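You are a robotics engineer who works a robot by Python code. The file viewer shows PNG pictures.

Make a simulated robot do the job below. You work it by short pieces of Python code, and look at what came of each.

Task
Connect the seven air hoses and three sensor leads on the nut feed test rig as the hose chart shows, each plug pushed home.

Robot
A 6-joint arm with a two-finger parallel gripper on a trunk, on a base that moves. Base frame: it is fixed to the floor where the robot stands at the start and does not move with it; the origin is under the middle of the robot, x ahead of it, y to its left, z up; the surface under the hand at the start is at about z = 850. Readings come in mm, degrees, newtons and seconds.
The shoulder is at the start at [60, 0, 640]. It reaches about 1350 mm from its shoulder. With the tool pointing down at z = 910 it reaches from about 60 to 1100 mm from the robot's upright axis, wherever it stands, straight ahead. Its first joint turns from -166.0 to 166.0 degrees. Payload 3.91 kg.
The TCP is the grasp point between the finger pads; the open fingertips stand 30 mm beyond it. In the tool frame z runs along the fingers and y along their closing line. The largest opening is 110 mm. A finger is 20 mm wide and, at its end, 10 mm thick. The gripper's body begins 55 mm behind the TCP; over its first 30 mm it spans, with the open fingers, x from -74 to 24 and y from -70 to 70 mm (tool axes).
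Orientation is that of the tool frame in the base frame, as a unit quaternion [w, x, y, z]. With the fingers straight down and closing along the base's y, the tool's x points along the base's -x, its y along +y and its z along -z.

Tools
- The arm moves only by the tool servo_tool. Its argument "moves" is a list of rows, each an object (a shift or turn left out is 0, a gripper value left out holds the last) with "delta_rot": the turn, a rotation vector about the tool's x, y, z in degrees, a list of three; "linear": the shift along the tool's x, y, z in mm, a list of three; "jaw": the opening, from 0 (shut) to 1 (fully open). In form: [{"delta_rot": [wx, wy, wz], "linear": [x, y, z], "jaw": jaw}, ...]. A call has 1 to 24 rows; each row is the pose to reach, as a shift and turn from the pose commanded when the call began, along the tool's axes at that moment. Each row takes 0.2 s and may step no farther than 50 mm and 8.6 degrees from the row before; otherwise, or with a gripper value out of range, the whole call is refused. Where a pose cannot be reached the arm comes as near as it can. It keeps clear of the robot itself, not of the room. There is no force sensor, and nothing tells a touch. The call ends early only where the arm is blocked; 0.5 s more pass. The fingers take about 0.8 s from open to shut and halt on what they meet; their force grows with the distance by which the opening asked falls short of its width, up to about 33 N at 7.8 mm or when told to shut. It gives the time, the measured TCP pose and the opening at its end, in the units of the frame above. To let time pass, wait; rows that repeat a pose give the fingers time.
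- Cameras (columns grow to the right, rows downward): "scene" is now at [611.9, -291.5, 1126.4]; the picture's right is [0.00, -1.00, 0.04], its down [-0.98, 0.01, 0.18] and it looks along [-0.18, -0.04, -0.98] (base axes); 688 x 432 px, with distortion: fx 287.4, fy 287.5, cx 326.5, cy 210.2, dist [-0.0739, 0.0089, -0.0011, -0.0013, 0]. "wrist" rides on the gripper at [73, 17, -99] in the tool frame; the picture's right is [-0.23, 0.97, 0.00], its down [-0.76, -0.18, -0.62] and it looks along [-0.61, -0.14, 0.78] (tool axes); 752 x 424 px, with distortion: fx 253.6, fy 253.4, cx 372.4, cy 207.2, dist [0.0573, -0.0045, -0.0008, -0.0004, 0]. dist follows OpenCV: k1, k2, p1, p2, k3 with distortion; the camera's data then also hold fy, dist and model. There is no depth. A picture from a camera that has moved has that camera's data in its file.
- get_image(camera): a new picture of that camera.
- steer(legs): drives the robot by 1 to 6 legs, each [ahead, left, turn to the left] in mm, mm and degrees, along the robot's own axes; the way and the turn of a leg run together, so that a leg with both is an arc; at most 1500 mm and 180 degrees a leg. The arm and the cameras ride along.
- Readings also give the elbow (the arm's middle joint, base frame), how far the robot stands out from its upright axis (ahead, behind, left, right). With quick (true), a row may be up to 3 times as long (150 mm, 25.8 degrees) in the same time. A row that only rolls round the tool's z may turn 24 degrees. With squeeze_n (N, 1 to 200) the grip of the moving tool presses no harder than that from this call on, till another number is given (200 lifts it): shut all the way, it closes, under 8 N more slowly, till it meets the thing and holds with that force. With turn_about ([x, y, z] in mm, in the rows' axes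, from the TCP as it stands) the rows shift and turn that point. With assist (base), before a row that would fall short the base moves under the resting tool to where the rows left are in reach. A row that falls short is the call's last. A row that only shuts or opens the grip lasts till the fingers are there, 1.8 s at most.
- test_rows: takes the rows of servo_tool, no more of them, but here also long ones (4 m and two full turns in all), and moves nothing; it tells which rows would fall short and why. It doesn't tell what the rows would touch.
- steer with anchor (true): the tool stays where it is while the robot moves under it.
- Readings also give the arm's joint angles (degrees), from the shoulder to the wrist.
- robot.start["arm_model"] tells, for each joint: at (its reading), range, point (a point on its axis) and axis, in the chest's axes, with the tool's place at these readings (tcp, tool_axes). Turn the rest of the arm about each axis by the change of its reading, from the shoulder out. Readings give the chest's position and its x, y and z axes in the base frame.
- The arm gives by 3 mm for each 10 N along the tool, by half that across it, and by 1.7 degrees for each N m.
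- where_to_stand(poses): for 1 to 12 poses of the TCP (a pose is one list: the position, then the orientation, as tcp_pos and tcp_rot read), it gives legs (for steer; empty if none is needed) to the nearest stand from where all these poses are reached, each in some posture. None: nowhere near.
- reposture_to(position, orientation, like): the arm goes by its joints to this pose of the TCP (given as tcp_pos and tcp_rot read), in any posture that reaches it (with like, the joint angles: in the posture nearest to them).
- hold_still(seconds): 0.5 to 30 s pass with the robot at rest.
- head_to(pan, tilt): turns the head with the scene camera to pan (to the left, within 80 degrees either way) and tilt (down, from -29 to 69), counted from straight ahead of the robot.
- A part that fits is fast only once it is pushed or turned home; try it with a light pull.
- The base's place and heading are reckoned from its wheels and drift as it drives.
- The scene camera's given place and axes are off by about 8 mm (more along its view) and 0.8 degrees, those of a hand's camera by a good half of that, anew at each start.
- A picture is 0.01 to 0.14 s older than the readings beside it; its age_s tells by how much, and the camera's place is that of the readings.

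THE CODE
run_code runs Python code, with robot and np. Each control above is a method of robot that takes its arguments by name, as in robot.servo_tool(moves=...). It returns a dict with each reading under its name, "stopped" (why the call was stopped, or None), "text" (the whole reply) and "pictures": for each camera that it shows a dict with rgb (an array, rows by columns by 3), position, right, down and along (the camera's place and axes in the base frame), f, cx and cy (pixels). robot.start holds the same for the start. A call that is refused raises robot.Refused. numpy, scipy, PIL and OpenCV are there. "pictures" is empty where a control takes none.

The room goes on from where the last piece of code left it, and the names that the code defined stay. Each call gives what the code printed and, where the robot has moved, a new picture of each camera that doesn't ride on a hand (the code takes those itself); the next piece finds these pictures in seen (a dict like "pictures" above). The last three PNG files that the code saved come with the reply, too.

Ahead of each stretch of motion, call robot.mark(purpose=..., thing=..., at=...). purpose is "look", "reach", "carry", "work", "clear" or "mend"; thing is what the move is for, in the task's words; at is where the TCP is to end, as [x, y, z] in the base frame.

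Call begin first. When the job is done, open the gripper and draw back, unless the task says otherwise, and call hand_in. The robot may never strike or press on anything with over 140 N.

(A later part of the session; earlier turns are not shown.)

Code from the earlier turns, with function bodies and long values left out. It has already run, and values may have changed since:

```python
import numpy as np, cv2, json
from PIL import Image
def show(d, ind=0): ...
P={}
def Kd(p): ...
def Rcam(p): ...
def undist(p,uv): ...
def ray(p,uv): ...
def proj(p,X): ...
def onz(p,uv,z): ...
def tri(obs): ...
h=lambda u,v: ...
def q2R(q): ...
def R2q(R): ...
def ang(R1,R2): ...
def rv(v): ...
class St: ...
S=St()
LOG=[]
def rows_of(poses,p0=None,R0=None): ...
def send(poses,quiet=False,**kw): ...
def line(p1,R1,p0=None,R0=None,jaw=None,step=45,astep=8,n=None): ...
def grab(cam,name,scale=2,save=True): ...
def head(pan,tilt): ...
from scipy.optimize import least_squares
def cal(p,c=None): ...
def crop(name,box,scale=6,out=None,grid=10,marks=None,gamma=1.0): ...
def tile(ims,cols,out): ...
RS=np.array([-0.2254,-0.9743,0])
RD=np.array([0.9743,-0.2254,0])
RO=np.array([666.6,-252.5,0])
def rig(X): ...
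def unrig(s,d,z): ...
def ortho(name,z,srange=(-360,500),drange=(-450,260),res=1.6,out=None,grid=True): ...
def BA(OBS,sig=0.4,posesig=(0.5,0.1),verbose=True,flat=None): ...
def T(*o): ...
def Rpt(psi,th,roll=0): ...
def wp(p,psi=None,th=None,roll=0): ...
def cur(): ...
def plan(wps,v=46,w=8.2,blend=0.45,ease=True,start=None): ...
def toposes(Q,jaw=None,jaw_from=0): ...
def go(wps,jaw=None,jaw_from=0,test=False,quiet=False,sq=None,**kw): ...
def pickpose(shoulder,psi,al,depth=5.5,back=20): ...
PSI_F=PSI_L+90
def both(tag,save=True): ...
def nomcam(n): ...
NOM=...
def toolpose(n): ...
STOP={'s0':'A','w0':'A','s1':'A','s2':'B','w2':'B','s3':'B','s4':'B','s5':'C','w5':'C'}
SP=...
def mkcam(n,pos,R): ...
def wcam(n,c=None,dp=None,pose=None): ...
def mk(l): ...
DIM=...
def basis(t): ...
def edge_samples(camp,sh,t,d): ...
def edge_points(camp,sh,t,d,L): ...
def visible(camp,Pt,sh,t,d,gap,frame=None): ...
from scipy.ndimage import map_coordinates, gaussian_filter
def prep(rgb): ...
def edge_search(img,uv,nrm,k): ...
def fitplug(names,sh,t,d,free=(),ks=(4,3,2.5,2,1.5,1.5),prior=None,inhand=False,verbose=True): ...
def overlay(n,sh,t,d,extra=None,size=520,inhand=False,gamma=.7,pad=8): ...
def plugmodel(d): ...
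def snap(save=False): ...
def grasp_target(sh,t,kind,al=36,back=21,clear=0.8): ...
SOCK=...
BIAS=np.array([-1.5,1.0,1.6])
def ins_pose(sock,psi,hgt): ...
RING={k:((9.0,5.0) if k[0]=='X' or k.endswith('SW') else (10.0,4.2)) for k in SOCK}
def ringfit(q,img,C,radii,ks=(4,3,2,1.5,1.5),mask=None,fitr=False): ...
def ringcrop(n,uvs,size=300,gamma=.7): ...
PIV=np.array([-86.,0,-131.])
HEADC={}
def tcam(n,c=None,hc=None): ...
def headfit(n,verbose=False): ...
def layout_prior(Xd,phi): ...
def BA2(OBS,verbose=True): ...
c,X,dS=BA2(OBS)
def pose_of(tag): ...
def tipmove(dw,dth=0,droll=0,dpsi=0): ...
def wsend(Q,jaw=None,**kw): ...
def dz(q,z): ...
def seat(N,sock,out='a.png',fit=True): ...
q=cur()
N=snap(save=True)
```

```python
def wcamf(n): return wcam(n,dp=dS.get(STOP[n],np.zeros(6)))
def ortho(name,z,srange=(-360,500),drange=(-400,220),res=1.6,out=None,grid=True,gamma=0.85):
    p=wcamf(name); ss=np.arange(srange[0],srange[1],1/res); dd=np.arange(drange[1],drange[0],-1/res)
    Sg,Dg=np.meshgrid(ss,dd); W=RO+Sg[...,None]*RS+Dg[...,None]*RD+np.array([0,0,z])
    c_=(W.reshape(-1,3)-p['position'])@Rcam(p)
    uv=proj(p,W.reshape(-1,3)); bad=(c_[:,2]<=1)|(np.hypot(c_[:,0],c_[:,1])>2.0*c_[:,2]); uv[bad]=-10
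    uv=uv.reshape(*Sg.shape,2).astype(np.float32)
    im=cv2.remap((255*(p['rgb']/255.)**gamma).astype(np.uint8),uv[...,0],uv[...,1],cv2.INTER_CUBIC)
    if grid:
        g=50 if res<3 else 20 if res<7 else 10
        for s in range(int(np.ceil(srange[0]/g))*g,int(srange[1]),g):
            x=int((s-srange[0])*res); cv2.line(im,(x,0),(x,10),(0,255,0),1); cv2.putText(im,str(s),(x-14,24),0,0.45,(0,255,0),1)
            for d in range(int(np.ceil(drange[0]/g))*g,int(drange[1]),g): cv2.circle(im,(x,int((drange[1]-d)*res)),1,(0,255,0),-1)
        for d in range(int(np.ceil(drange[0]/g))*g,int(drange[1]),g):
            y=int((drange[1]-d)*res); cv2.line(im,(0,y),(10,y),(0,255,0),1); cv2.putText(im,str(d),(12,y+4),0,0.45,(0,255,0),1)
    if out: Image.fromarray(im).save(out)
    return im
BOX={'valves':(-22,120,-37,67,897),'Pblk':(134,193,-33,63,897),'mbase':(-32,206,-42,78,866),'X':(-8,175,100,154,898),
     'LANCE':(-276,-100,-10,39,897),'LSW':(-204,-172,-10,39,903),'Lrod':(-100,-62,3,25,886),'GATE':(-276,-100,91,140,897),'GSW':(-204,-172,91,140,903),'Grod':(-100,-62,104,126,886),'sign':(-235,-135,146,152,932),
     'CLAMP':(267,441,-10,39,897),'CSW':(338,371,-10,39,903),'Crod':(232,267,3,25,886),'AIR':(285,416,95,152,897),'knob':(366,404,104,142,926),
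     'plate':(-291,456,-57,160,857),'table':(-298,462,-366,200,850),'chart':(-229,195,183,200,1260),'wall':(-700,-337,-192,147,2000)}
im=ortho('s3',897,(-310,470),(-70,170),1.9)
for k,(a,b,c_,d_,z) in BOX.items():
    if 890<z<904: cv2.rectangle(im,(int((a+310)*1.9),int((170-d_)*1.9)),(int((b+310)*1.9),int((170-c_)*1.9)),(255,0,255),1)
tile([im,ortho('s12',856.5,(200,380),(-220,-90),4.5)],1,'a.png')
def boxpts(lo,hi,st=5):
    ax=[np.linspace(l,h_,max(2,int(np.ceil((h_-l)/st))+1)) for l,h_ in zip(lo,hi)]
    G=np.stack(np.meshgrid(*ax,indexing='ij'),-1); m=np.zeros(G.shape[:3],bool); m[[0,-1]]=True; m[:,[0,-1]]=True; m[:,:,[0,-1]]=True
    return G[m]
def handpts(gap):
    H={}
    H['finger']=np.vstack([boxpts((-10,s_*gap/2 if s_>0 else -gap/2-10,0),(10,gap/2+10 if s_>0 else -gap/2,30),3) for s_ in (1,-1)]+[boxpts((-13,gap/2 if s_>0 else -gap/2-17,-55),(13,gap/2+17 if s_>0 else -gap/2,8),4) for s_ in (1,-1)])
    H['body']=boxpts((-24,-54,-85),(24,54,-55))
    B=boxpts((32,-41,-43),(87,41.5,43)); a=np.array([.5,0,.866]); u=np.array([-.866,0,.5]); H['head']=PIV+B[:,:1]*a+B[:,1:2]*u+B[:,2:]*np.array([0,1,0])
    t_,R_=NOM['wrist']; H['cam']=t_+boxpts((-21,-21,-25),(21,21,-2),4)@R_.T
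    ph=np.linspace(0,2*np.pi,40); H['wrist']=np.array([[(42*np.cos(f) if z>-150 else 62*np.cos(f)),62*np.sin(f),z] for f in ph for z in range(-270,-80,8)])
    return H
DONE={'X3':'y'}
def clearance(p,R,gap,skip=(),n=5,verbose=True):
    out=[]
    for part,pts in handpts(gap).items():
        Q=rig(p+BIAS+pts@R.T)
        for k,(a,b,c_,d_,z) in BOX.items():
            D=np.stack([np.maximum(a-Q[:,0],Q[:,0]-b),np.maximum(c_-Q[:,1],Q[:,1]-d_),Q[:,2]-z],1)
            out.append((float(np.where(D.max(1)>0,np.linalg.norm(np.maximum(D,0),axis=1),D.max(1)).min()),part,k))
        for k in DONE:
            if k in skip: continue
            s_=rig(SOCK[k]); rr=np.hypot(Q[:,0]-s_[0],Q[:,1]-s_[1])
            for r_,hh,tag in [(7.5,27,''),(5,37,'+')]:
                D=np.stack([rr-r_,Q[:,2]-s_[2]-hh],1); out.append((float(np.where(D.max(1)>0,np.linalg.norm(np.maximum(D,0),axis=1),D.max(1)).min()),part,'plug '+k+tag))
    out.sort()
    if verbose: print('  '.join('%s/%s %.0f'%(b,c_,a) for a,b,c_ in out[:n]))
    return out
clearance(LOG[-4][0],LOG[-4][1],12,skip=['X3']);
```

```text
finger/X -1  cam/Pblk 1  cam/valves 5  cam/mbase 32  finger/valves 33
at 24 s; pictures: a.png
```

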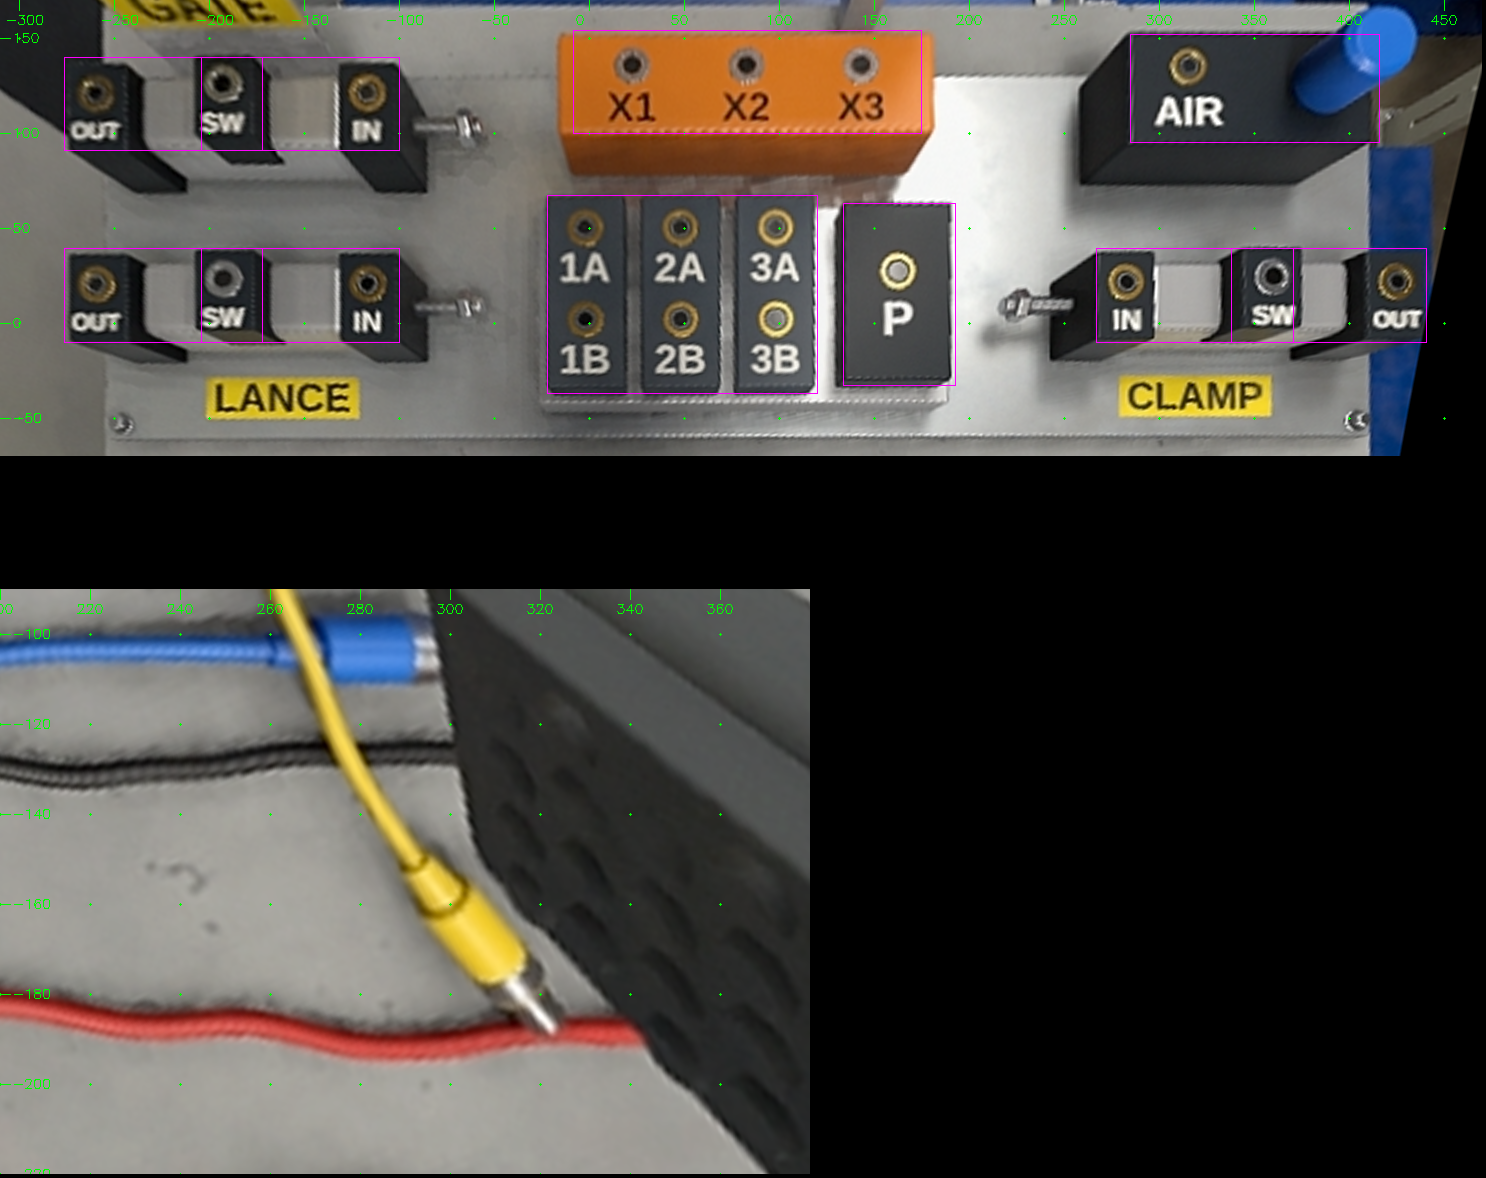

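```python
BOX['X']=(-17,182,100,154,898); BOX['knob']=(364,406,108,150,935)
def psi_of(ds,dd,near=None):
    v=ds*RS+dd*RD; a=np.degrees(np.arctan2(v[1],v[0])); near=170 if near is None else near
    return near+(a-near+180)%360-180
def pre_pose(sh_sd,dir_sd,kind,al=36,zax=None,near=None,gap=28):
    psi=psi_of(*dir_sd,near=near); shw=unrig(*sh_sd,(850.3+DIM[kind]['rb']) if zax is None else zax)
    p,R=pickpose(shw,psi,al,depth=DIM[kind]['rb']-0.8,back=21); p=p-BIAS
    S.exp=(shw,Rpt(psi,0)[:,0]); S.kind=kind
    print('psi %.1f'%psi,end=' '); clearance(p,R,gap)
    return p,p-22*R[:,2]+[0,0,10],psi
def look_plug(init=None,ks=(5,4,3,2,1.5,1.5),out='a.png',N=None):
    if N is None: N=snap(); headfit(N[0])
    t0,R0=pose_of(N[0][1:]); shw,tw=S.exp if init is None else init
    sh,t,_=fitplug(N,R0.T@(shw-t0),R0.T@tw,DIM[S.kind],ks=ks)
    tw=R0@t; print('world sh',rig(t0+R0@sh),'elev %.1f'%np.degrees(np.arcsin(tw[2])),'psi %.1f'%(np.degrees(np.arctan2(tw[1],tw[0]))%360))
    tile([overlay(n,sh,t,DIM[S.kind],size=600,pad=22) for n in N],2,out); S.fit=(sh,t); S.N=N
    return N
BIAS=np.array([-0.7,1.1,1.9])
p,pre,psi=pre_pose((316,-179),(0.63,-0.78),'y')
W=[wp(pre+[0,0,70],psi,28),wp(pre,psi,36)]
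go(W,test=True)
robot.mark(purpose='reach', thing='yellow sensor lead, second plug', at=[float(x) for x in p])
o=go(W,jaw=0.24)
N=look_plug()
```

```text
psi 205.9 finger/table 1  head/plate 9  head/table 13  head/mbase 23  head/CLAMP 25
9 rows; every row is in reach
t 25.8 tcp [ 459.5 -501.8  910. ] err [-1.28  0.34  2.85] ang 0.32 gap 26.2 J [41.4, 9.4, 0.0, 100.1, -33.0, 86.7, -60.6] stopped None
snap 13 pose-cmd: scene [-1.62  1.33  2.98] wrist [-1.14  1.98  1.55] tcp [-1.28  0.34  2.85] rot [0.09 0.01 0.22] stands [640.0, 305.0, 305.0, 545.0]
s13 head dv [] 0.0
fit sh [ 3.48 -0.53 67.06] t [0.817, -0.008, 0.577] pitch 35.2 yaw -0.5 med 0.29 {}
world sh [ 315.74 -178.3   857.38] elev 0.8 psi 206.6
at 26 s; pictures: scene, a.png
```

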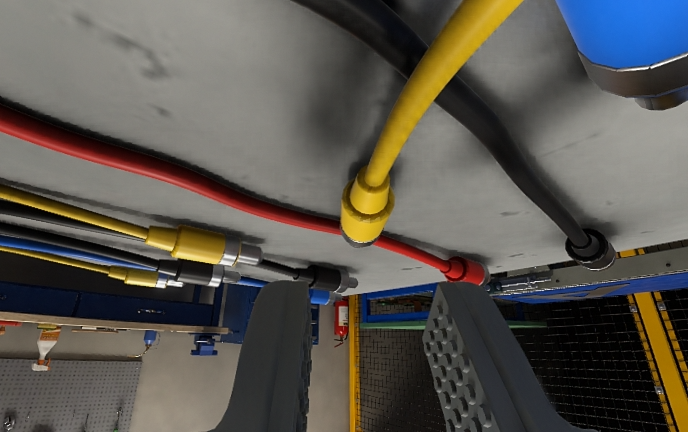

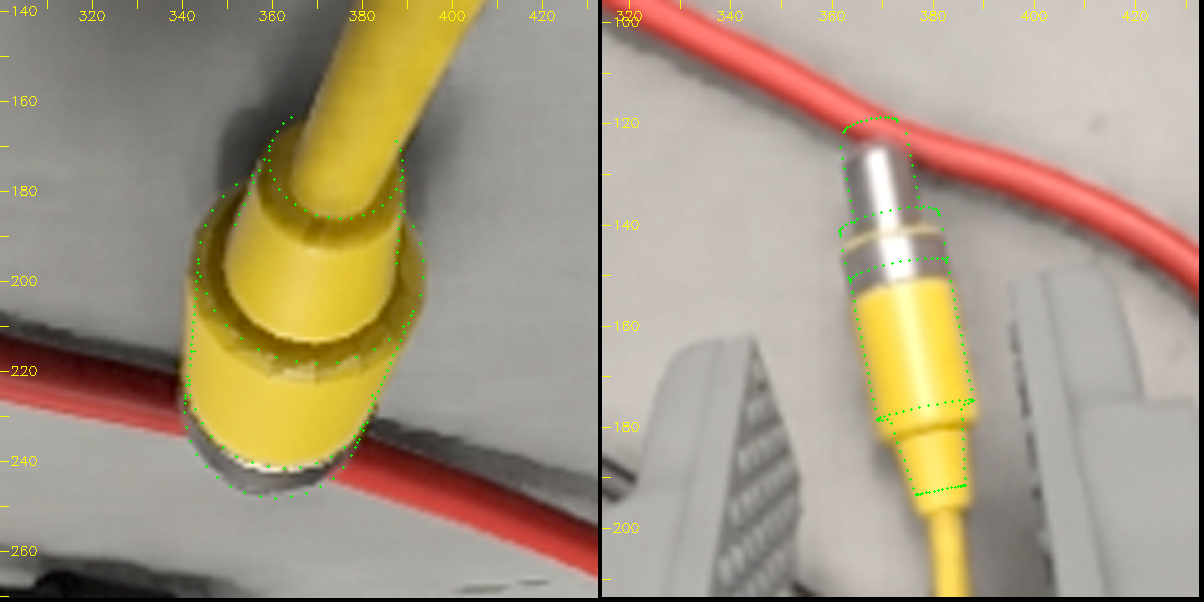

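```python
def gradimg(n,sig):
    lab=cv2.cvtColor((P[n]['rgb']/255.).astype(np.float32)**0.7,cv2.COLOR_RGB2Lab)
    gx=gaussian_filter(lab,(sig,sig,0),order=(0,1,0)); gy=gaussian_filter(lab,(sig,sig,0),order=(1,0,0))
    return np.stack([(gx*gx).sum(-1),(gx*gy).sum(-1),(gy*gy).sum(-1)],-1)*sig*sig
def search(names,sh,t,d,span=(4,2.5,2.5,4,4),inhand=False,seed=0):
    rng=np.random.default_rng(seed); t,u,v=basis(np.array(t,float)); dat=[]
    for n in names:
        q=tcam(n); L=edge_samples(q['position'],sh,t,d); Pt,Tg,ok=edge_points(q['position'],sh,t,d,L); ok&=visible(q['position'],Pt,sh,t,d,P[n]['gap']+(2 if inhand else 0))
        uv=proj(q,Pt[ok]); tg=proj(q,Pt[ok]+0.2*Tg[ok])-uv; tg/=np.linalg.norm(tg,axis=1)[:,None]+1e-9
        sc=1.6 if P[n]['cam']=='scene' else 1
        dat.append((q,Pt[ok],np.stack([-tg[:,1],tg[:,0]],1),[gradimg(n,1.4*sc),gradimg(n,0.8*sc)]))
    c0=sh-12*t
    def score(Xs,lev):
        tot=0; w=np.radians(Xs[:,3:4]*v+Xs[:,4:5]*u); dl=Xs[:,:1]*t+Xs[:,1:2]*u+Xs[:,2:3]*v
        for q,Pt,nr,G in dat:
            Q=Pt[None]+dl[:,None]+np.cross(w[:,None],(Pt-c0)[None]); uv=proj(q,Q.reshape(-1,3))
            J=cv2.remap(G[lev],uv[:,0].reshape(len(Xs),-1).astype(np.float32),uv[:,1].reshape(len(Xs),-1).astype(np.float32),cv2.INTER_LINEAR)
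            gn=J[...,0]*nr[:,0]**2+2*J[...,1]*nr[:,0]*nr[:,1]+J[...,2]*nr[:,1]**2; gt=J[...,0]+J[...,2]-gn
            g=np.sqrt(np.maximum(gn,0))-0.7*np.sqrt(np.maximum(gt,0)); tot=tot+(g/(np.abs(g)+4)).mean(1)
        return tot-0.004*((Xs/np.array(span))**2).sum(1)
    Xs=rng.normal(size=(6000,5))*np.array(span)*0.8
    for it,(sg,lev) in enumerate([(0.25,0),(0.15,0),(0.1,1),(0.06,1),(0.03,1)]):
        s_=score(Xs,lev); top=Xs[np.argsort(-s_)[:40]]; Xs=np.vstack([top,np.repeat(top,60,0)+rng.normal(size=(2400,5))*sg*np.array([3,2.5,2.5,5,5])])
    s_=score(Xs,1); x=Xs[s_.argmax()]; Rw=rv(x[3]*v+x[4]*u)
    return c0+x[0]*t+x[1]*u+x[2]*v+Rw@(sh-c0),Rw@t,float(s_.max())
def robustfit(N,sh,t,d,span=(4,2.5,2.5,4,4),inhand=False):
    sh,t,s1=search(N,np.array(sh,float),t,d,span,inhand); sh,t,s2=search(N,sh,t,d,(1,.7,.7,2,2),inhand,1)
    print('score %.2f'%s2,end=' ')
    return fitplug(N,sh,t,d,ks=(1.5,1.5,1),inhand=inhand)
def look_plug(init=None,out='a.png',N=None,span=(4,2.5,2.5,4,4)):
    if N is None: N=snap(); headfit(N[0])
    t0,R0=pose_of(N[0][1:]); shw,tw=S.exp if init is None else init
    sh,t,_=robustfit(N,R0.T@(shw-t0),R0.T@tw,DIM[S.kind],span)
    tw=R0@t; print('world sh',rig(t0+R0@sh),'elev %.1f'%np.degrees(np.arcsin(tw[2])),'psi %.1f'%(np.degrees(np.arctan2(tw[1],tw[0]))%360))
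    tile([overlay(n,sh,t,DIM[S.kind],size=560,pad=22) for n in N],2,out); S.fit=(sh,t); S.N=N
    return N
N=look_plug(N=N)
```

```text
score 1.15 fit sh [ 1.41 -0.4  65.22] t [0.775, -0.027, 0.631] pitch 39.2 yaw -1.5 med 0.36 {}
world sh [ 313.9  -176.24  857.65] elev -3.2 psi 207.7
at 26 s; pictures: a.png
```

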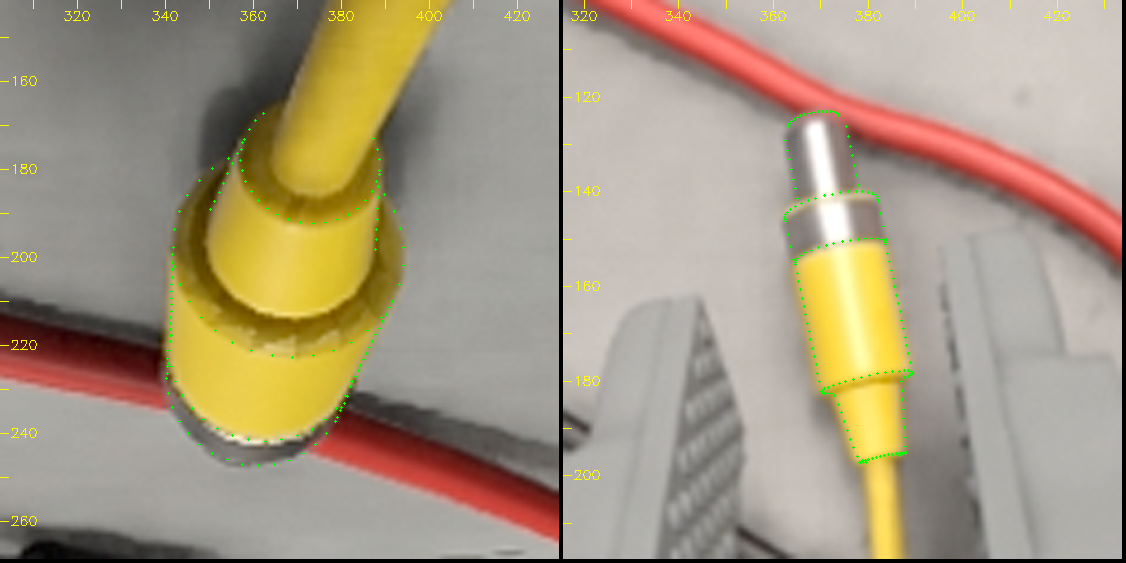

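```python
def grasp(al=36,back=21,clear=0.2,gap=None,side=0,roll=0,out='a.png'):
    sh,t=S.fit; shw=S.p+S.R@sh; tw=S.R@t; psi=np.degrees(np.arctan2(tw[1],tw[0])); psi=S.psi+(psi-S.psi+180)%360-180
    e=Rpt(psi,0)[:,0]; R=Rpt(psi,al,roll); rb=DIM[S.kind]['rb']
    C=shw-back*tw; C[2]=shw[2]+0.7*(C[2]-shw[2])
    C=C-(rb-clear)*Rpt(psi,0,roll)[:,2]*-1
    p=C-R@np.array([-10,0,30.])+side*R[:,1]
    Q=plan([wp(p+[0,0,7]-4*R[:,2],psi,al,roll),wp(p,psi,al,roll)],v=13)
    j=None if gap is None else gap/110
    poses=toposes(Q,j)+[(p,R,j),(p,R,0.0)]
    o=send(poses); S.psi,S.th,S.roll=Q[-1][3:]
    N=snap(); headfit(N[0]); s0=S.R.T@(shw-S.p); t0=S.R.T@tw; s0[1]=0; t0[1]=0
    S.sh,S.t,_=robustfit(N,s0,t0,DIM[S.kind],(2.5,1.5,0.6,4,1),inhand=True)
    print('depth %.1f back %.1f'%(np.cross(S.t,S.sh-[-10,0,30])[1],(S.sh-[-10,0,30])@S.t))
    tile([overlay(n,S.sh,S.t,DIM[S.kind],size=520,pad=18,inhand=True) for n in N],2,out); S.N=N
grasp()
```

```text
t 27.5 tcp [ 452.6 -505.7  882.6] err [ 0.08 -0.01  2.73] ang 0.43 gap 11.8 J [42.0, 9.7, 0.0, 102.8, -33.7, 83.4, -60.7] stopped None
snap 14 pose-cmd: scene [-1.04  1.26  2.24] wrist [0.38 2.15 1.07] tcp [ 0.08 -0.01  2.73] rot [0.18 0.23 0.02] stands [632.0, 305.0, 305.0, 548.0]
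score 1.05 fit sh [10.03  0.05 38.49] t [0.769, -0.022, 0.638] pitch 39.7 yaw -1.3 med 0.12 {}
depth 6.3 back 20.8
at 28 s; pictures: scene, a.png
```

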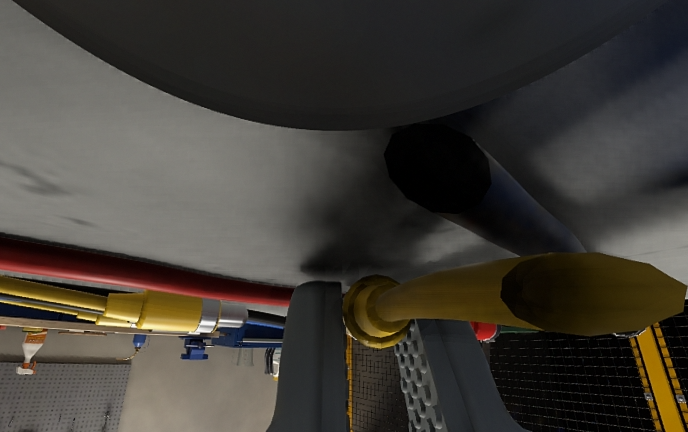

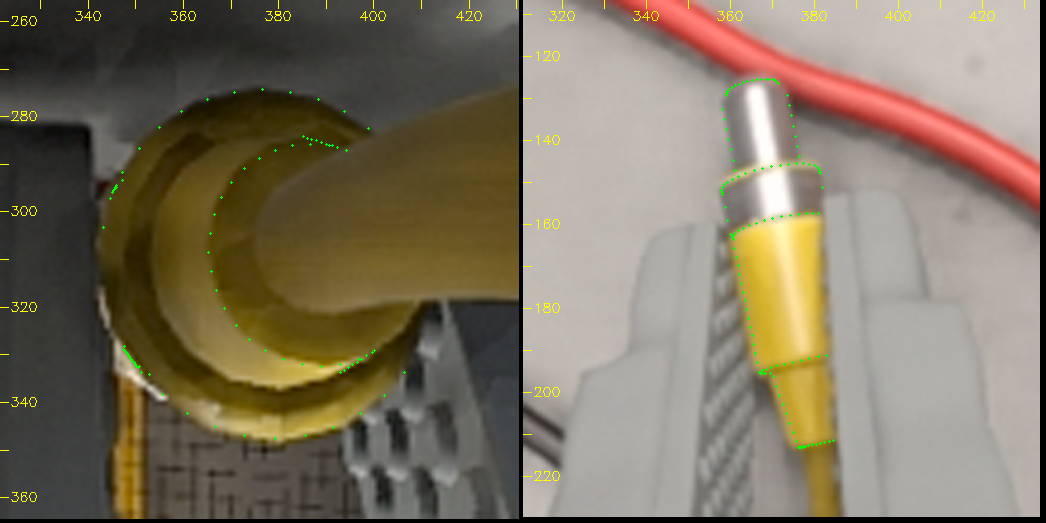

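```python
def ins_pose(sock,psi,hgt,dth=0):
    th=np.degrees(np.arctan2(S.t[2],S.t[0]))-90+dth; R=Rpt(psi,th)
    tip=S.sh+S.t*DIM[S.kind]['Lp']
    return SOCK[sock]+[0,0,hgt]-R@tip-BIAS,th
def pathclear(W,gap,skip=(),**kw):
    Q=plan(W,**kw); worst=[]
    for i,q in enumerate(Q):
        c_=clearance(q[:3],Rpt(*q[3:]),gap,skip,verbose=False); worst.append('%d:%s/%s %.0f'%(i,c_[0][1],c_[0][2],c_[0][0]))
    print(' | '.join(worst))
S.sh[1]=0.15; S.t[1]=0; S.t/=np.linalg.norm(S.t)
ph,th=ins_pose('CSW',PSI_F,12); clearance(dz(ph,-24),Rpt(PSI_F,th),12)
W=[wp(S.p+[0,0,75]+10*RD,S.psi-3,28),wp(unrig(335,-60,1020),185,-22),wp(ph+[0,0,45]-8*RD,PSI_F,th+2),wp(ph,PSI_F,th)]
pathclear(W,12); go(W,test=True)
robot.mark(purpose='carry', thing='yellow sensor lead, second plug to CLAMP SW', at=[float(x) for x in ph])
o=go(W)
N=snap(save=True)
```

```text
finger/CSW 5  finger/CLAMP 11  finger/plate 51  finger/table 58  cam/table 67
0:finger/table 27 | 1:head/CLAMP 57 | 2:head/CLAMP 77 | 3:finger/table 95 | 4:finger/CSW 98 | 5:finger/CSW 92 | 6:finger/CSW 90 | 7:finger/CSW 90 | 8:finger/CSW 89 | 9:finger/CSW 85 | 10:finger/CSW 79 | 11:finger/CSW 73 | 12:finger/CSW 51 | 13:finger/CSW 29
14 rows; every row is in reach
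t 30.8 tcp [ 585.5 -597.6  959.9] err [0.07 1.16 2.61] ang 0.28 gap 11.8 J [56.5, 8.7, 0.0, 99.2, 50.5, 43.1, -72.8] stopped None
snap 15 pose-cmd: scene [0.35 1.79 1.97] wrist [0.97 2.79 3.91] tcp [0.07 1.16 2.61] rot [-0.12  0.13  0.03] stands [618.0, 305.0, 305.0, 646.0]
at 31 s; pictures: scene, s15.png, w15.png
```

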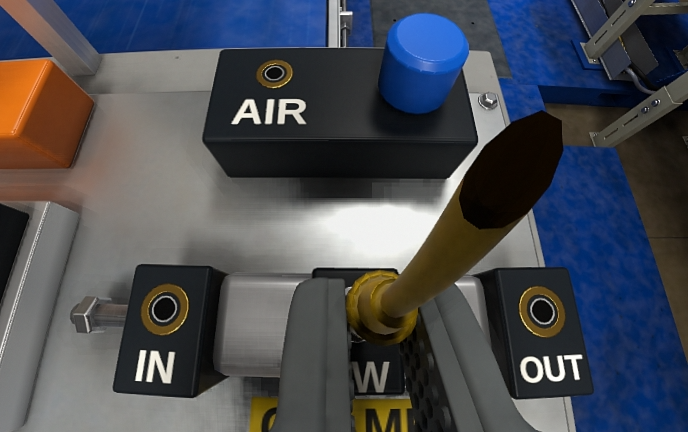

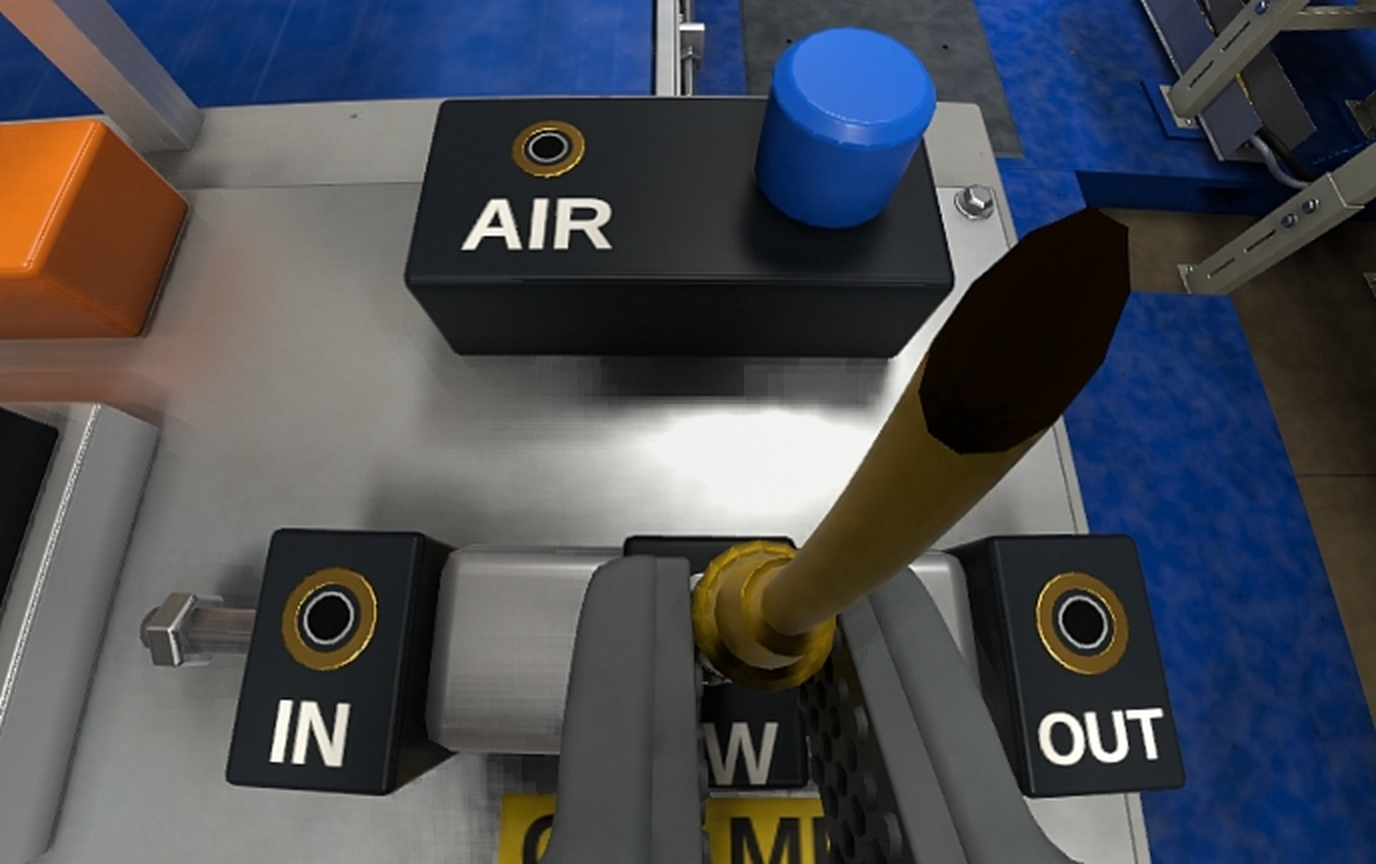

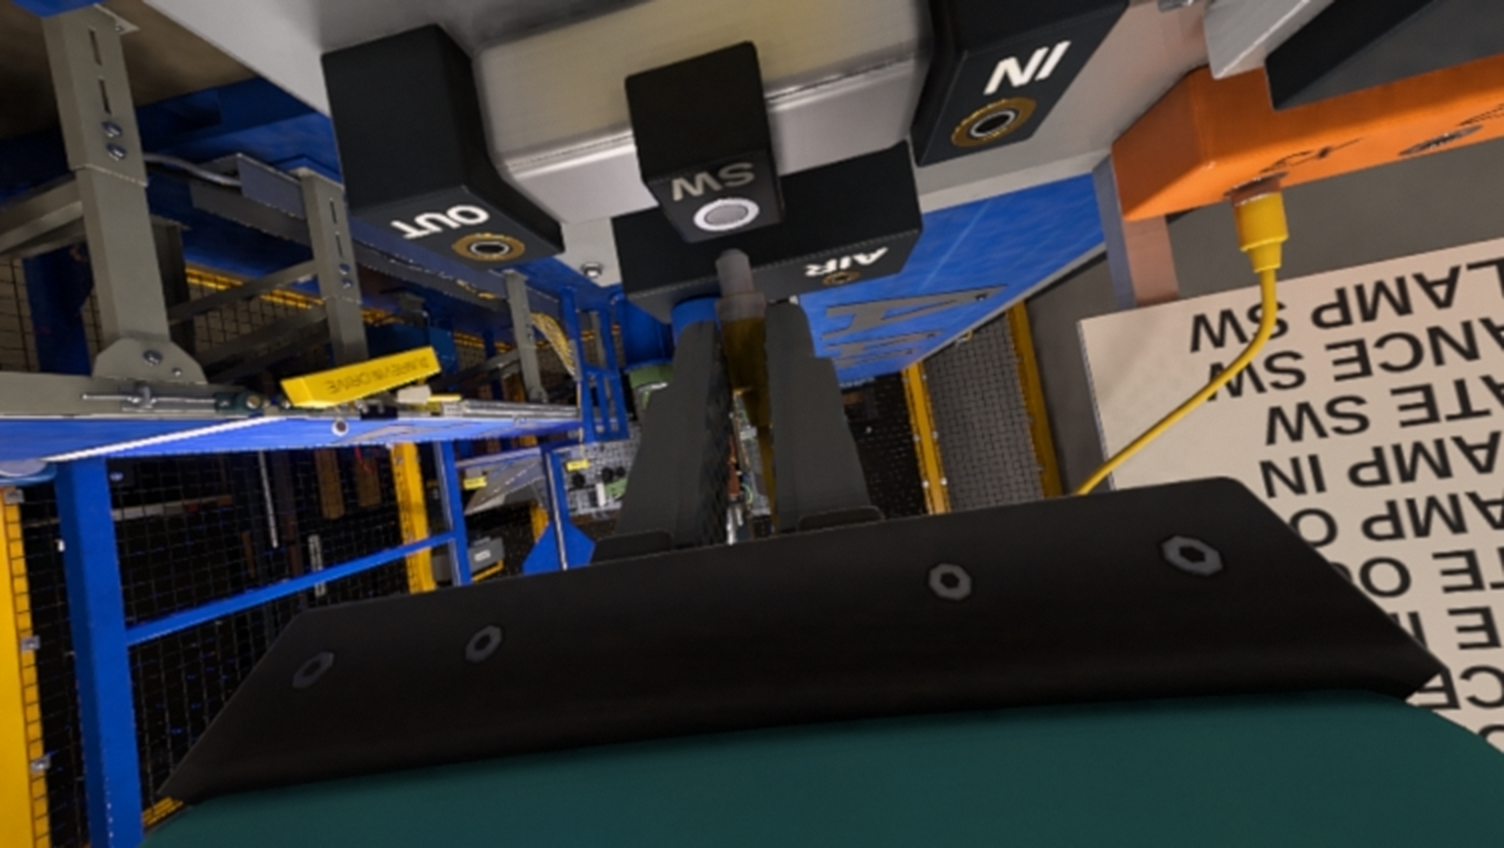

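```python
for k in SOCK:
    if not(k[0]=='X' or k.endswith('SW')): RING[k]=(9.2,4.0)
def occl_tool(camp,Pt,gap,plug=True):
    D=camp-Pt; f=np.linspace(0.02,0.97,110); Q=Pt[:,None]+D[:,None]*f[None,:,None]; x,y,z=Q[...,0],np.abs(Q[...,1]),Q[...,2]
    occ=(np.abs(x)<11+(z<8)*3)&(z<31)&(z>-55)&(y>gap/2-0.7)&(y<gap/2+11.5+(z<10)*8)
    if camp[0]>0: occ|=(np.abs(x)<25)&(y<55)&(z<-54)&(z>-80)
    if plug:
        a=(Q-S.sh)@S.t; rr=np.linalg.norm(Q-S.sh-a[...,None]*S.t,axis=-1); d=DIM[S.kind]
        occ|=((a<0)&(a>-27)&(rr<d['rb']+.8))|((a<d['Lp']+.7)&(a>-60)&(rr<d['rp']+.8))
    return occ.any(1)
def locate(N,plug=True,maxd=260,out='b.png',skip=(),span=2.0):
    tag=N[0][1:]; t0,R0=SP[tag]; ph=np.linspace(0,2*np.pi,36,endpoint=False); nn=np.stack([np.cos(ph),np.sin(ph),0*ph],1); tg3=np.stack([-np.sin(ph),np.cos(ph),0*ph],1)
    items=[]
    for n in N:
        q=wcam(n); qt=tcam(n); H,W=q['rgb'].shape[:2]; G=[gradimg(n,1.5),gradimg(n,0.8)]
        for k,C in SOCK.items():
            if k in DONE or (n[0],k) in skip or k in skip: continue
            v=C-q['position']; dist=np.linalg.norm(v)
            if dist>maxd or v@q['along']<0.45*dist or -v[2]/dist<0.17: continue
            Pt=np.vstack([C+r*nn for r in RING[k]]); uv=proj(q,Pt)
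            ok=(uv[:,0]>3)&(uv[:,1]>3)&(uv[:,0]<W-4)&(uv[:,1]<H-4)&~occl_tool(qt['position'],(Pt-t0)@R0,P[n]['gap'],plug)
            if n[0]=='w': ok&=uv[:,1]<305-(uv[:,0]-150)*0.135-6
            if ok.mean()<0.7: continue
            tg=proj(q,Pt+0.1*np.vstack([tg3,tg3]))-uv; tg/=np.linalg.norm(tg,axis=1)[:,None]
            items.append((n,k,q,Pt[ok],np.stack([-tg[ok,1],tg[ok,0]],1),G))
    def sc(Xs,lev,its):
        tot=0
        for n,k,q,Pt,nr,G in its:
            uv=proj(q,(Pt[None]+Xs[:,None]).reshape(-1,3)); J=cv2.remap(G[lev],uv[:,0].reshape(len(Xs),-1).astype(np.float32),uv[:,1].reshape(len(Xs),-1).astype(np.float32),cv2.INTER_LINEAR)
            gn=J[...,0]*nr[:,0]**2+2*J[...,1]*nr[:,0]*nr[:,1]+J[...,2]*nr[:,1]**2; g=np.sqrt(np.maximum(gn,0))-0.7*np.sqrt(np.maximum(J[...,0]+J[...,2]-gn,0)); tot=tot+(g/(np.abs(g)+4)).mean(1)
        return tot/len(its)
    rng=np.random.default_rng(0); Xs=rng.normal(size=(2500,3))*span*0.7
    for sg,lev in [(0.4,0),(0.2,1),(0.1,1)]:
        top=Xs[np.argsort(-(sc(Xs,lev,items)-0.003*(Xs**2).sum(1)))[:20]]; Xs=np.repeat(top,40,0)+rng.normal(size=(800,3))*sg
    sft=Xs[sc(Xs,1,items).argmax()]; meas=[]; ims=[]; imgs={n:prep(P[n]['rgb']) for n in N}
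    for it in items:
        n,k,q=it[:3]; qt=tcam(n)
        Xs=sft+rng.normal(size=(500,3))*0.45; s_=sc(Xs,1,[it]); b=Xs[(s_-0.02*((Xs-sft)**2).sum(1)).argmax()]
        uv,rr,pts,med=ringfit(q,imgs[n],SOCK[k]+b,RING[k],ks=(1.5,1,1),mask=lambda Pt:~occl_tool(qt['position'],(Pt-sft-t0)@R0,P[n]['gap'],plug))
        im=ringcrop(n,pts,150); cv2.putText(im,'%s %s %.2f'%(n[0],k,s_.max()),(2,12),0,0.42,(255,255,0),1); ims.append(im)
        if s_.max()>0.2: meas.append((n,k,uv))
    def res(x): return np.concatenate([(proj(wcam(n,dp=x),SOCK[k])[0]-uv)/(0.35+0.25*P[n]['f']/np.linalg.norm(SOCK[k]-wcam(n)['position'])) for n,k,uv in meas]+[x[:3]/1.0,x[3:]/0.2])
    r_=least_squares(res,np.r_[-sft,0,0,0],loss='soft_l1'); dS[tag]=r_.x; sd=np.sqrt(np.diag(np.linalg.inv(r_.jac.T@r_.jac)))
    print('locate',r_.x,'sd',sd[:3],' '.join('%s:%s(%.1f,%.1f)'%(n[0],k,*(uv-proj(wcam(n,dp=r_.x),SOCK[k])[0])) for n,k,uv in meas))
    MEAS[tag]=meas
    return ims
MEAS={}
def headfit(n,verbose=False):
    g=P[n]['gap']/2+0.92; img=prep(P[n]['rgb']); q=tcam(n,hc=np.zeros(2)); Pt=np.array([[-9.53,sg*(g+y),29.45] for sg in (1,-1) for y in np.linspace(0.6,2.6,8)])
    uv=proj(q,Pt); off,w=edge_search(img,uv,np.tile([0,1.],(len(uv),1)),4); est=[]
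    for o_,w_,ref in [(off[:8],w[:8],-0.5),(off[8:],w[8:],-0.25)]:
        if w_.min()>0.3 and np.ptp(o_)<=0.76: est.append(np.mean(o_)-ref)
    if len(est)==2 and abs(est[0]-est[1])>1: est=est[:1]
    dv=np.mean(est) if est else (-1.5 if P[n]['cmd'][1][2,0]<0 else 0.)
    Pt=np.array([[-9.53,g,z] for z in np.linspace(28.9,27.2,6)]); uv=proj(q,Pt)+[0,dv]; off,w=edge_search(img,uv,np.tile([1.,0],(6,1)),4)
    du=np.median(off) if w.min()>0.3 and np.ptp(off)<1.3 else None
    dudp=(proj(tcam(n,hc=[0,0.1]),Pt)-proj(q,Pt))[:,0].mean()/0.1
    HEADC[n]=np.array([dv/-14.5,0 if du is None or abs(du)<1.0 else du/dudp]); print('head dv',np.round(est,1),'du',du,end='; ')
def align(sock,N=None,skip=(),span=(1.5,1,0.5,3,1)):
    if N is None: N=snap()
    headfit(N[0]); sh,t,_=robustfit(N,S.sh,S.t,DIM[S.kind],span,inhand=True); S.sh,S.t=sh,t; S.N=N
    ims=locate(N,skip=skip); t0,R0=pose_of(N[0][1:]); tip=t0+R0@(sh+t*DIM[S.kind]['Lp'])
    S.off=rig(tip)-rig(SOCK[sock]); S.ax=R0@t; S.sock=sock
    print('tip-socket (s,d,z)',S.off,'axis lean (s,d)',np.degrees([S.ax@RS,S.ax@RD]),'real-cmd',t0-S.p)
    ph=np.linspace(0,2*np.pi,24,endpoint=False); ring=(SOCK[sock]+RING[sock][0]*np.stack([np.cos(ph),np.sin(ph),0*ph],1)-t0)@R0
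    top=np.hstack([overlay(n,sh,t,DIM[S.kind],extra=ring,size=500,pad=10,inhand=True)[:490,:490] for n in N])
    tile(ims,7,'t.png'); bot=np.array(Image.open('t.png')); tile([top,bot],1,'t.png')
    T_=np.array(Image.open('t.png'))[:494+bot.shape[0]]; Image.fromarray(T_).save('a.png'); import os; os.remove('t.png')
for n in ['s5','s7','s8','s14']: headfit(n) if 'cmd' in P[n] else None
print()
align('CSW',N)
```

```text
head dv [0.1] du -0.25; head dv [-2.] du 1.25; head dv [1.7] du -2.25; 
head dv [-1.5] du 0.875; score 0.95 fit sh [10.19 -0.17 38.43] t [0.775, -0.011, 0.631] pitch 39.2 yaw -0.6 med 0.21 {}
locate [-0.03 -0.83 -1.33  0.   -0.12 -0.08] sd [0.31 0.32 0.26] s:CIN(-0.6,0.1) s:COUT(0.3,-0.3) s:AIR(0.1,0.7) w:CIN(-0.3,-0.2) w:CSW(1.1,0.8) w:COUT(-0.0,-0.2)
tip-socket (s,d,z) [ 0.33  0.87 11.53] axis lean (s,d) [ 0.76 -0.49] real-cmd [0.43 1.08 1.5 ]
at 31 s; pictures: a.png
```

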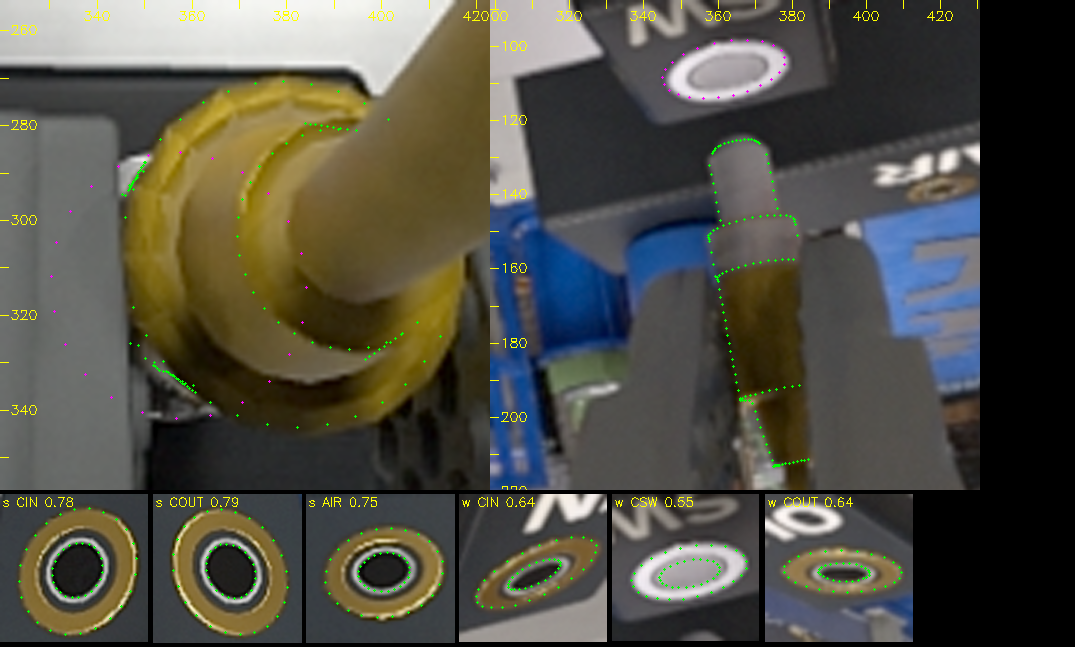

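```python
def own_residual(sock):
    tag=S.N[0][1:]
    for n,k,uv in MEAS[tag]:
        if k==sock and n[0]=='w':
            o_,v_=ray(wcamf(n),uv); c_=o_+v_*((SOCK[k]-o_)@v_)-SOCK[k]; return 0.7*np.array([c_@RS,c_@RD,c_[2]])
    return np.zeros(3)
def push(label,over=4.8,pull=2.2,fix=0.7):
    sock=S.sock; off=S.off-own_residual(sock); Lp=DIM[S.kind]['Lp']
    e=Rpt(S.psi,0)[:,0]; dth=-np.degrees(S.ax@e)*fix
    q=tipmove(-off[0]*RS-off[1]*RD,dth=dth); hgt=off[2]; S.home=dz(q,-hgt-Lp)
    robot.mark(purpose='work', thing='push the %s plug home in %s'%label, at=[float(x) for x in S.home[:3]])
    e0=pose_of(S.N[0][1:])[0][2]-S.p[2]
    zs=[-z for z in np.linspace(0,hgt-2,max(2,int(np.ceil((hgt-2)/6))+1))[1:]]+[-hgt-0.5,-hgt-4]
    o=wsend([dz(q,z) for z in zs],quiet=True); e1=o['tcp_pos'][2]-S.p[2]; print('entry: z lag %.1f'%(e1-e0))
    if o['stopped'] or e1-e0>2.6: print('NOT ENTERED'); return False
    o=wsend([dz(S.home,z) for z in (Lp-8,0,-over+1.5,-over,-over)],quiet=True); e2=o['tcp_pos'][2]-S.p[2]; print('push: z lag %.1f of %.1f'%(e2-e0,over))
    if o['stopped']: return False
    o=wsend([dz(S.home,z) for z in (-1,pull)],quiet=True); e3=o['tcp_pos'][2]-S.p[2]; print('pull: z lag %.1f of %.1f'%(e3-e0,-pull))
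    return check()
def check(out='a.png'):
    sock=S.sock; N=snap(); headfit(N[0]); sh,t,_=fitplug(N,S.sh,S.t,DIM[S.kind],inhand=True,ks=(2,1.5,1.5)); tag=N[0][1:]
    try: locate(N,skip=[sock],span=1.5)
    except Exception as ex: print('no rings',ex)
    t0,R0=pose_of(tag); g=rig(t0+R0@sh)-rig(SOCK[sock]); print('shoulder-face',g,'slip in hand %.1f'%((sh-S.sh)@S.t))
    ph=np.linspace(0,2*np.pi,24,endpoint=False); ring=(SOCK[sock]+RING[sock][0]*np.stack([np.cos(ph),np.sin(ph),0*ph],1)-t0)@R0
    c_=proj(tcam(N[1]),sh)[0].astype(int)
    tile([crop(N[1],(c_[0]-35,c_[1]-25,c_[0]+35,c_[1]+35),7,gamma=.6,grid=0),overlay(N[1],sh,t,DIM[S.kind],extra=ring,size=420,pad=6,inhand=True)],2,out)
    S.N=N; S.gapz=g[2]; return g[2]<1.0
print(push(('yellow','CLAMP SW')))
```

```text
entry: z lag 2.1
push: z lag 5.7 of 4.8
pull: z lag -1.0 of -2.2
snap 16 pose-cmd: scene [ 0.01  1.91 -1.27] wrist [ 0.34  1.38 -0.84] tcp [-0.35  1.79  0.46] rot [0.06 0.13 0.1 ] stands [617.0, 305.0, 305.0, 645.0]
head dv [-1.5] du None; fit sh [ 9.71 -0.25 38.59] t [0.761, -0.015, 0.648] pitch 40.4 yaw -0.9 med 0.34 {}
locate [ 0.15 -0.46 -0.93  0.05 -0.18 -0.02] sd [0.26 0.3  0.32] s:CIN(-1.2,-0.2) s:COUT(1.5,-0.3) s:AIR(0.3,0.6) w:CIN(0.0,-0.3) w:COUT(0.5,-0.4)
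shoulder-face [-0.7   0.33 -0.19] slip in hand -0.3
True
at 34 s; pictures: scene, a.png
```

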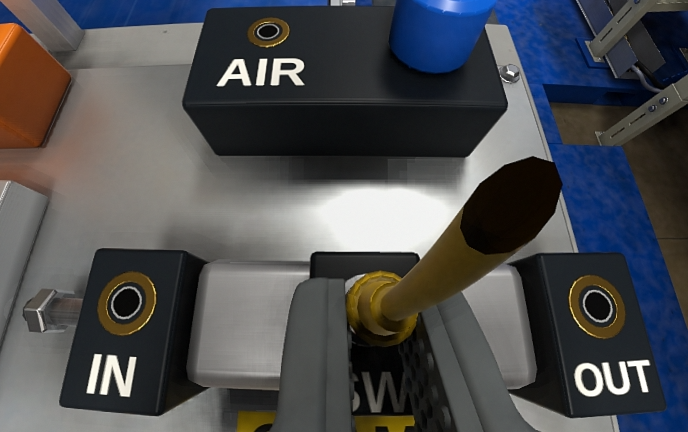

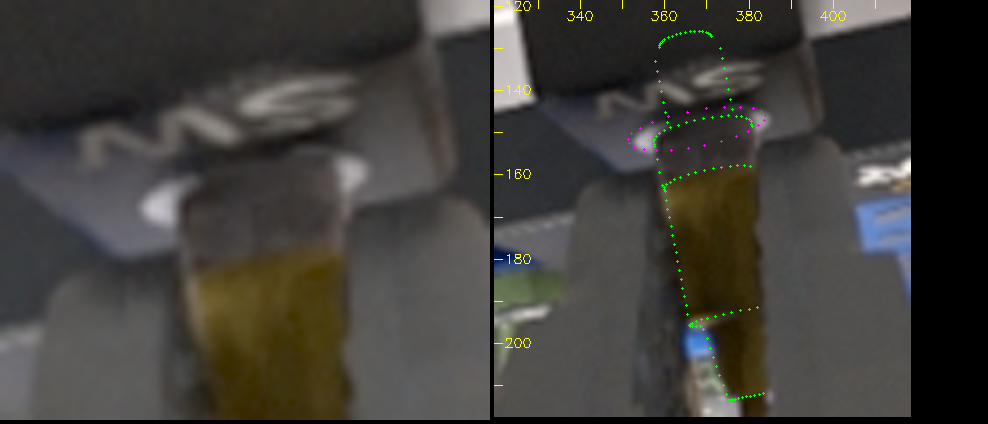

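```python
def release(label,gap=27):
    robot.mark(purpose='clear', thing='%s plug in %s'%label, at=[float(x) for x in S.p-70*S.R[:,2]])
    DONE[S.sock]=S.kind
    return send([(S.home[:3]+[0,0,0.5],S.R,gap/110)],quiet=True)
release(('yellow','CLAMP SW'))
o=go([wp(S.p-90*S.R[:,2]),wp(unrig(190,-140,1120),165,-30)])
N=snap(save=True)
```

```text
t 37.0 tcp [ 486.4 -404.1 1121.1] err [-0.97  1.96  1.1 ] ang 0.19 gap 26.7 J [49.1, -9.0, 0.0, 96.7, 17.5, 67.6, -37.3] stopped None
snap 17 pose-cmd: scene [-0.87  1.55  1.15] wrist [-0.08  1.62  2.07] tcp [-0.97  1.96  1.1 ] rot [-0.18  0.05 -0.13] stands [544.0, 305.0, 305.0, 457.0]
at 37 s; pictures: scene, s17.png, w17.png
```

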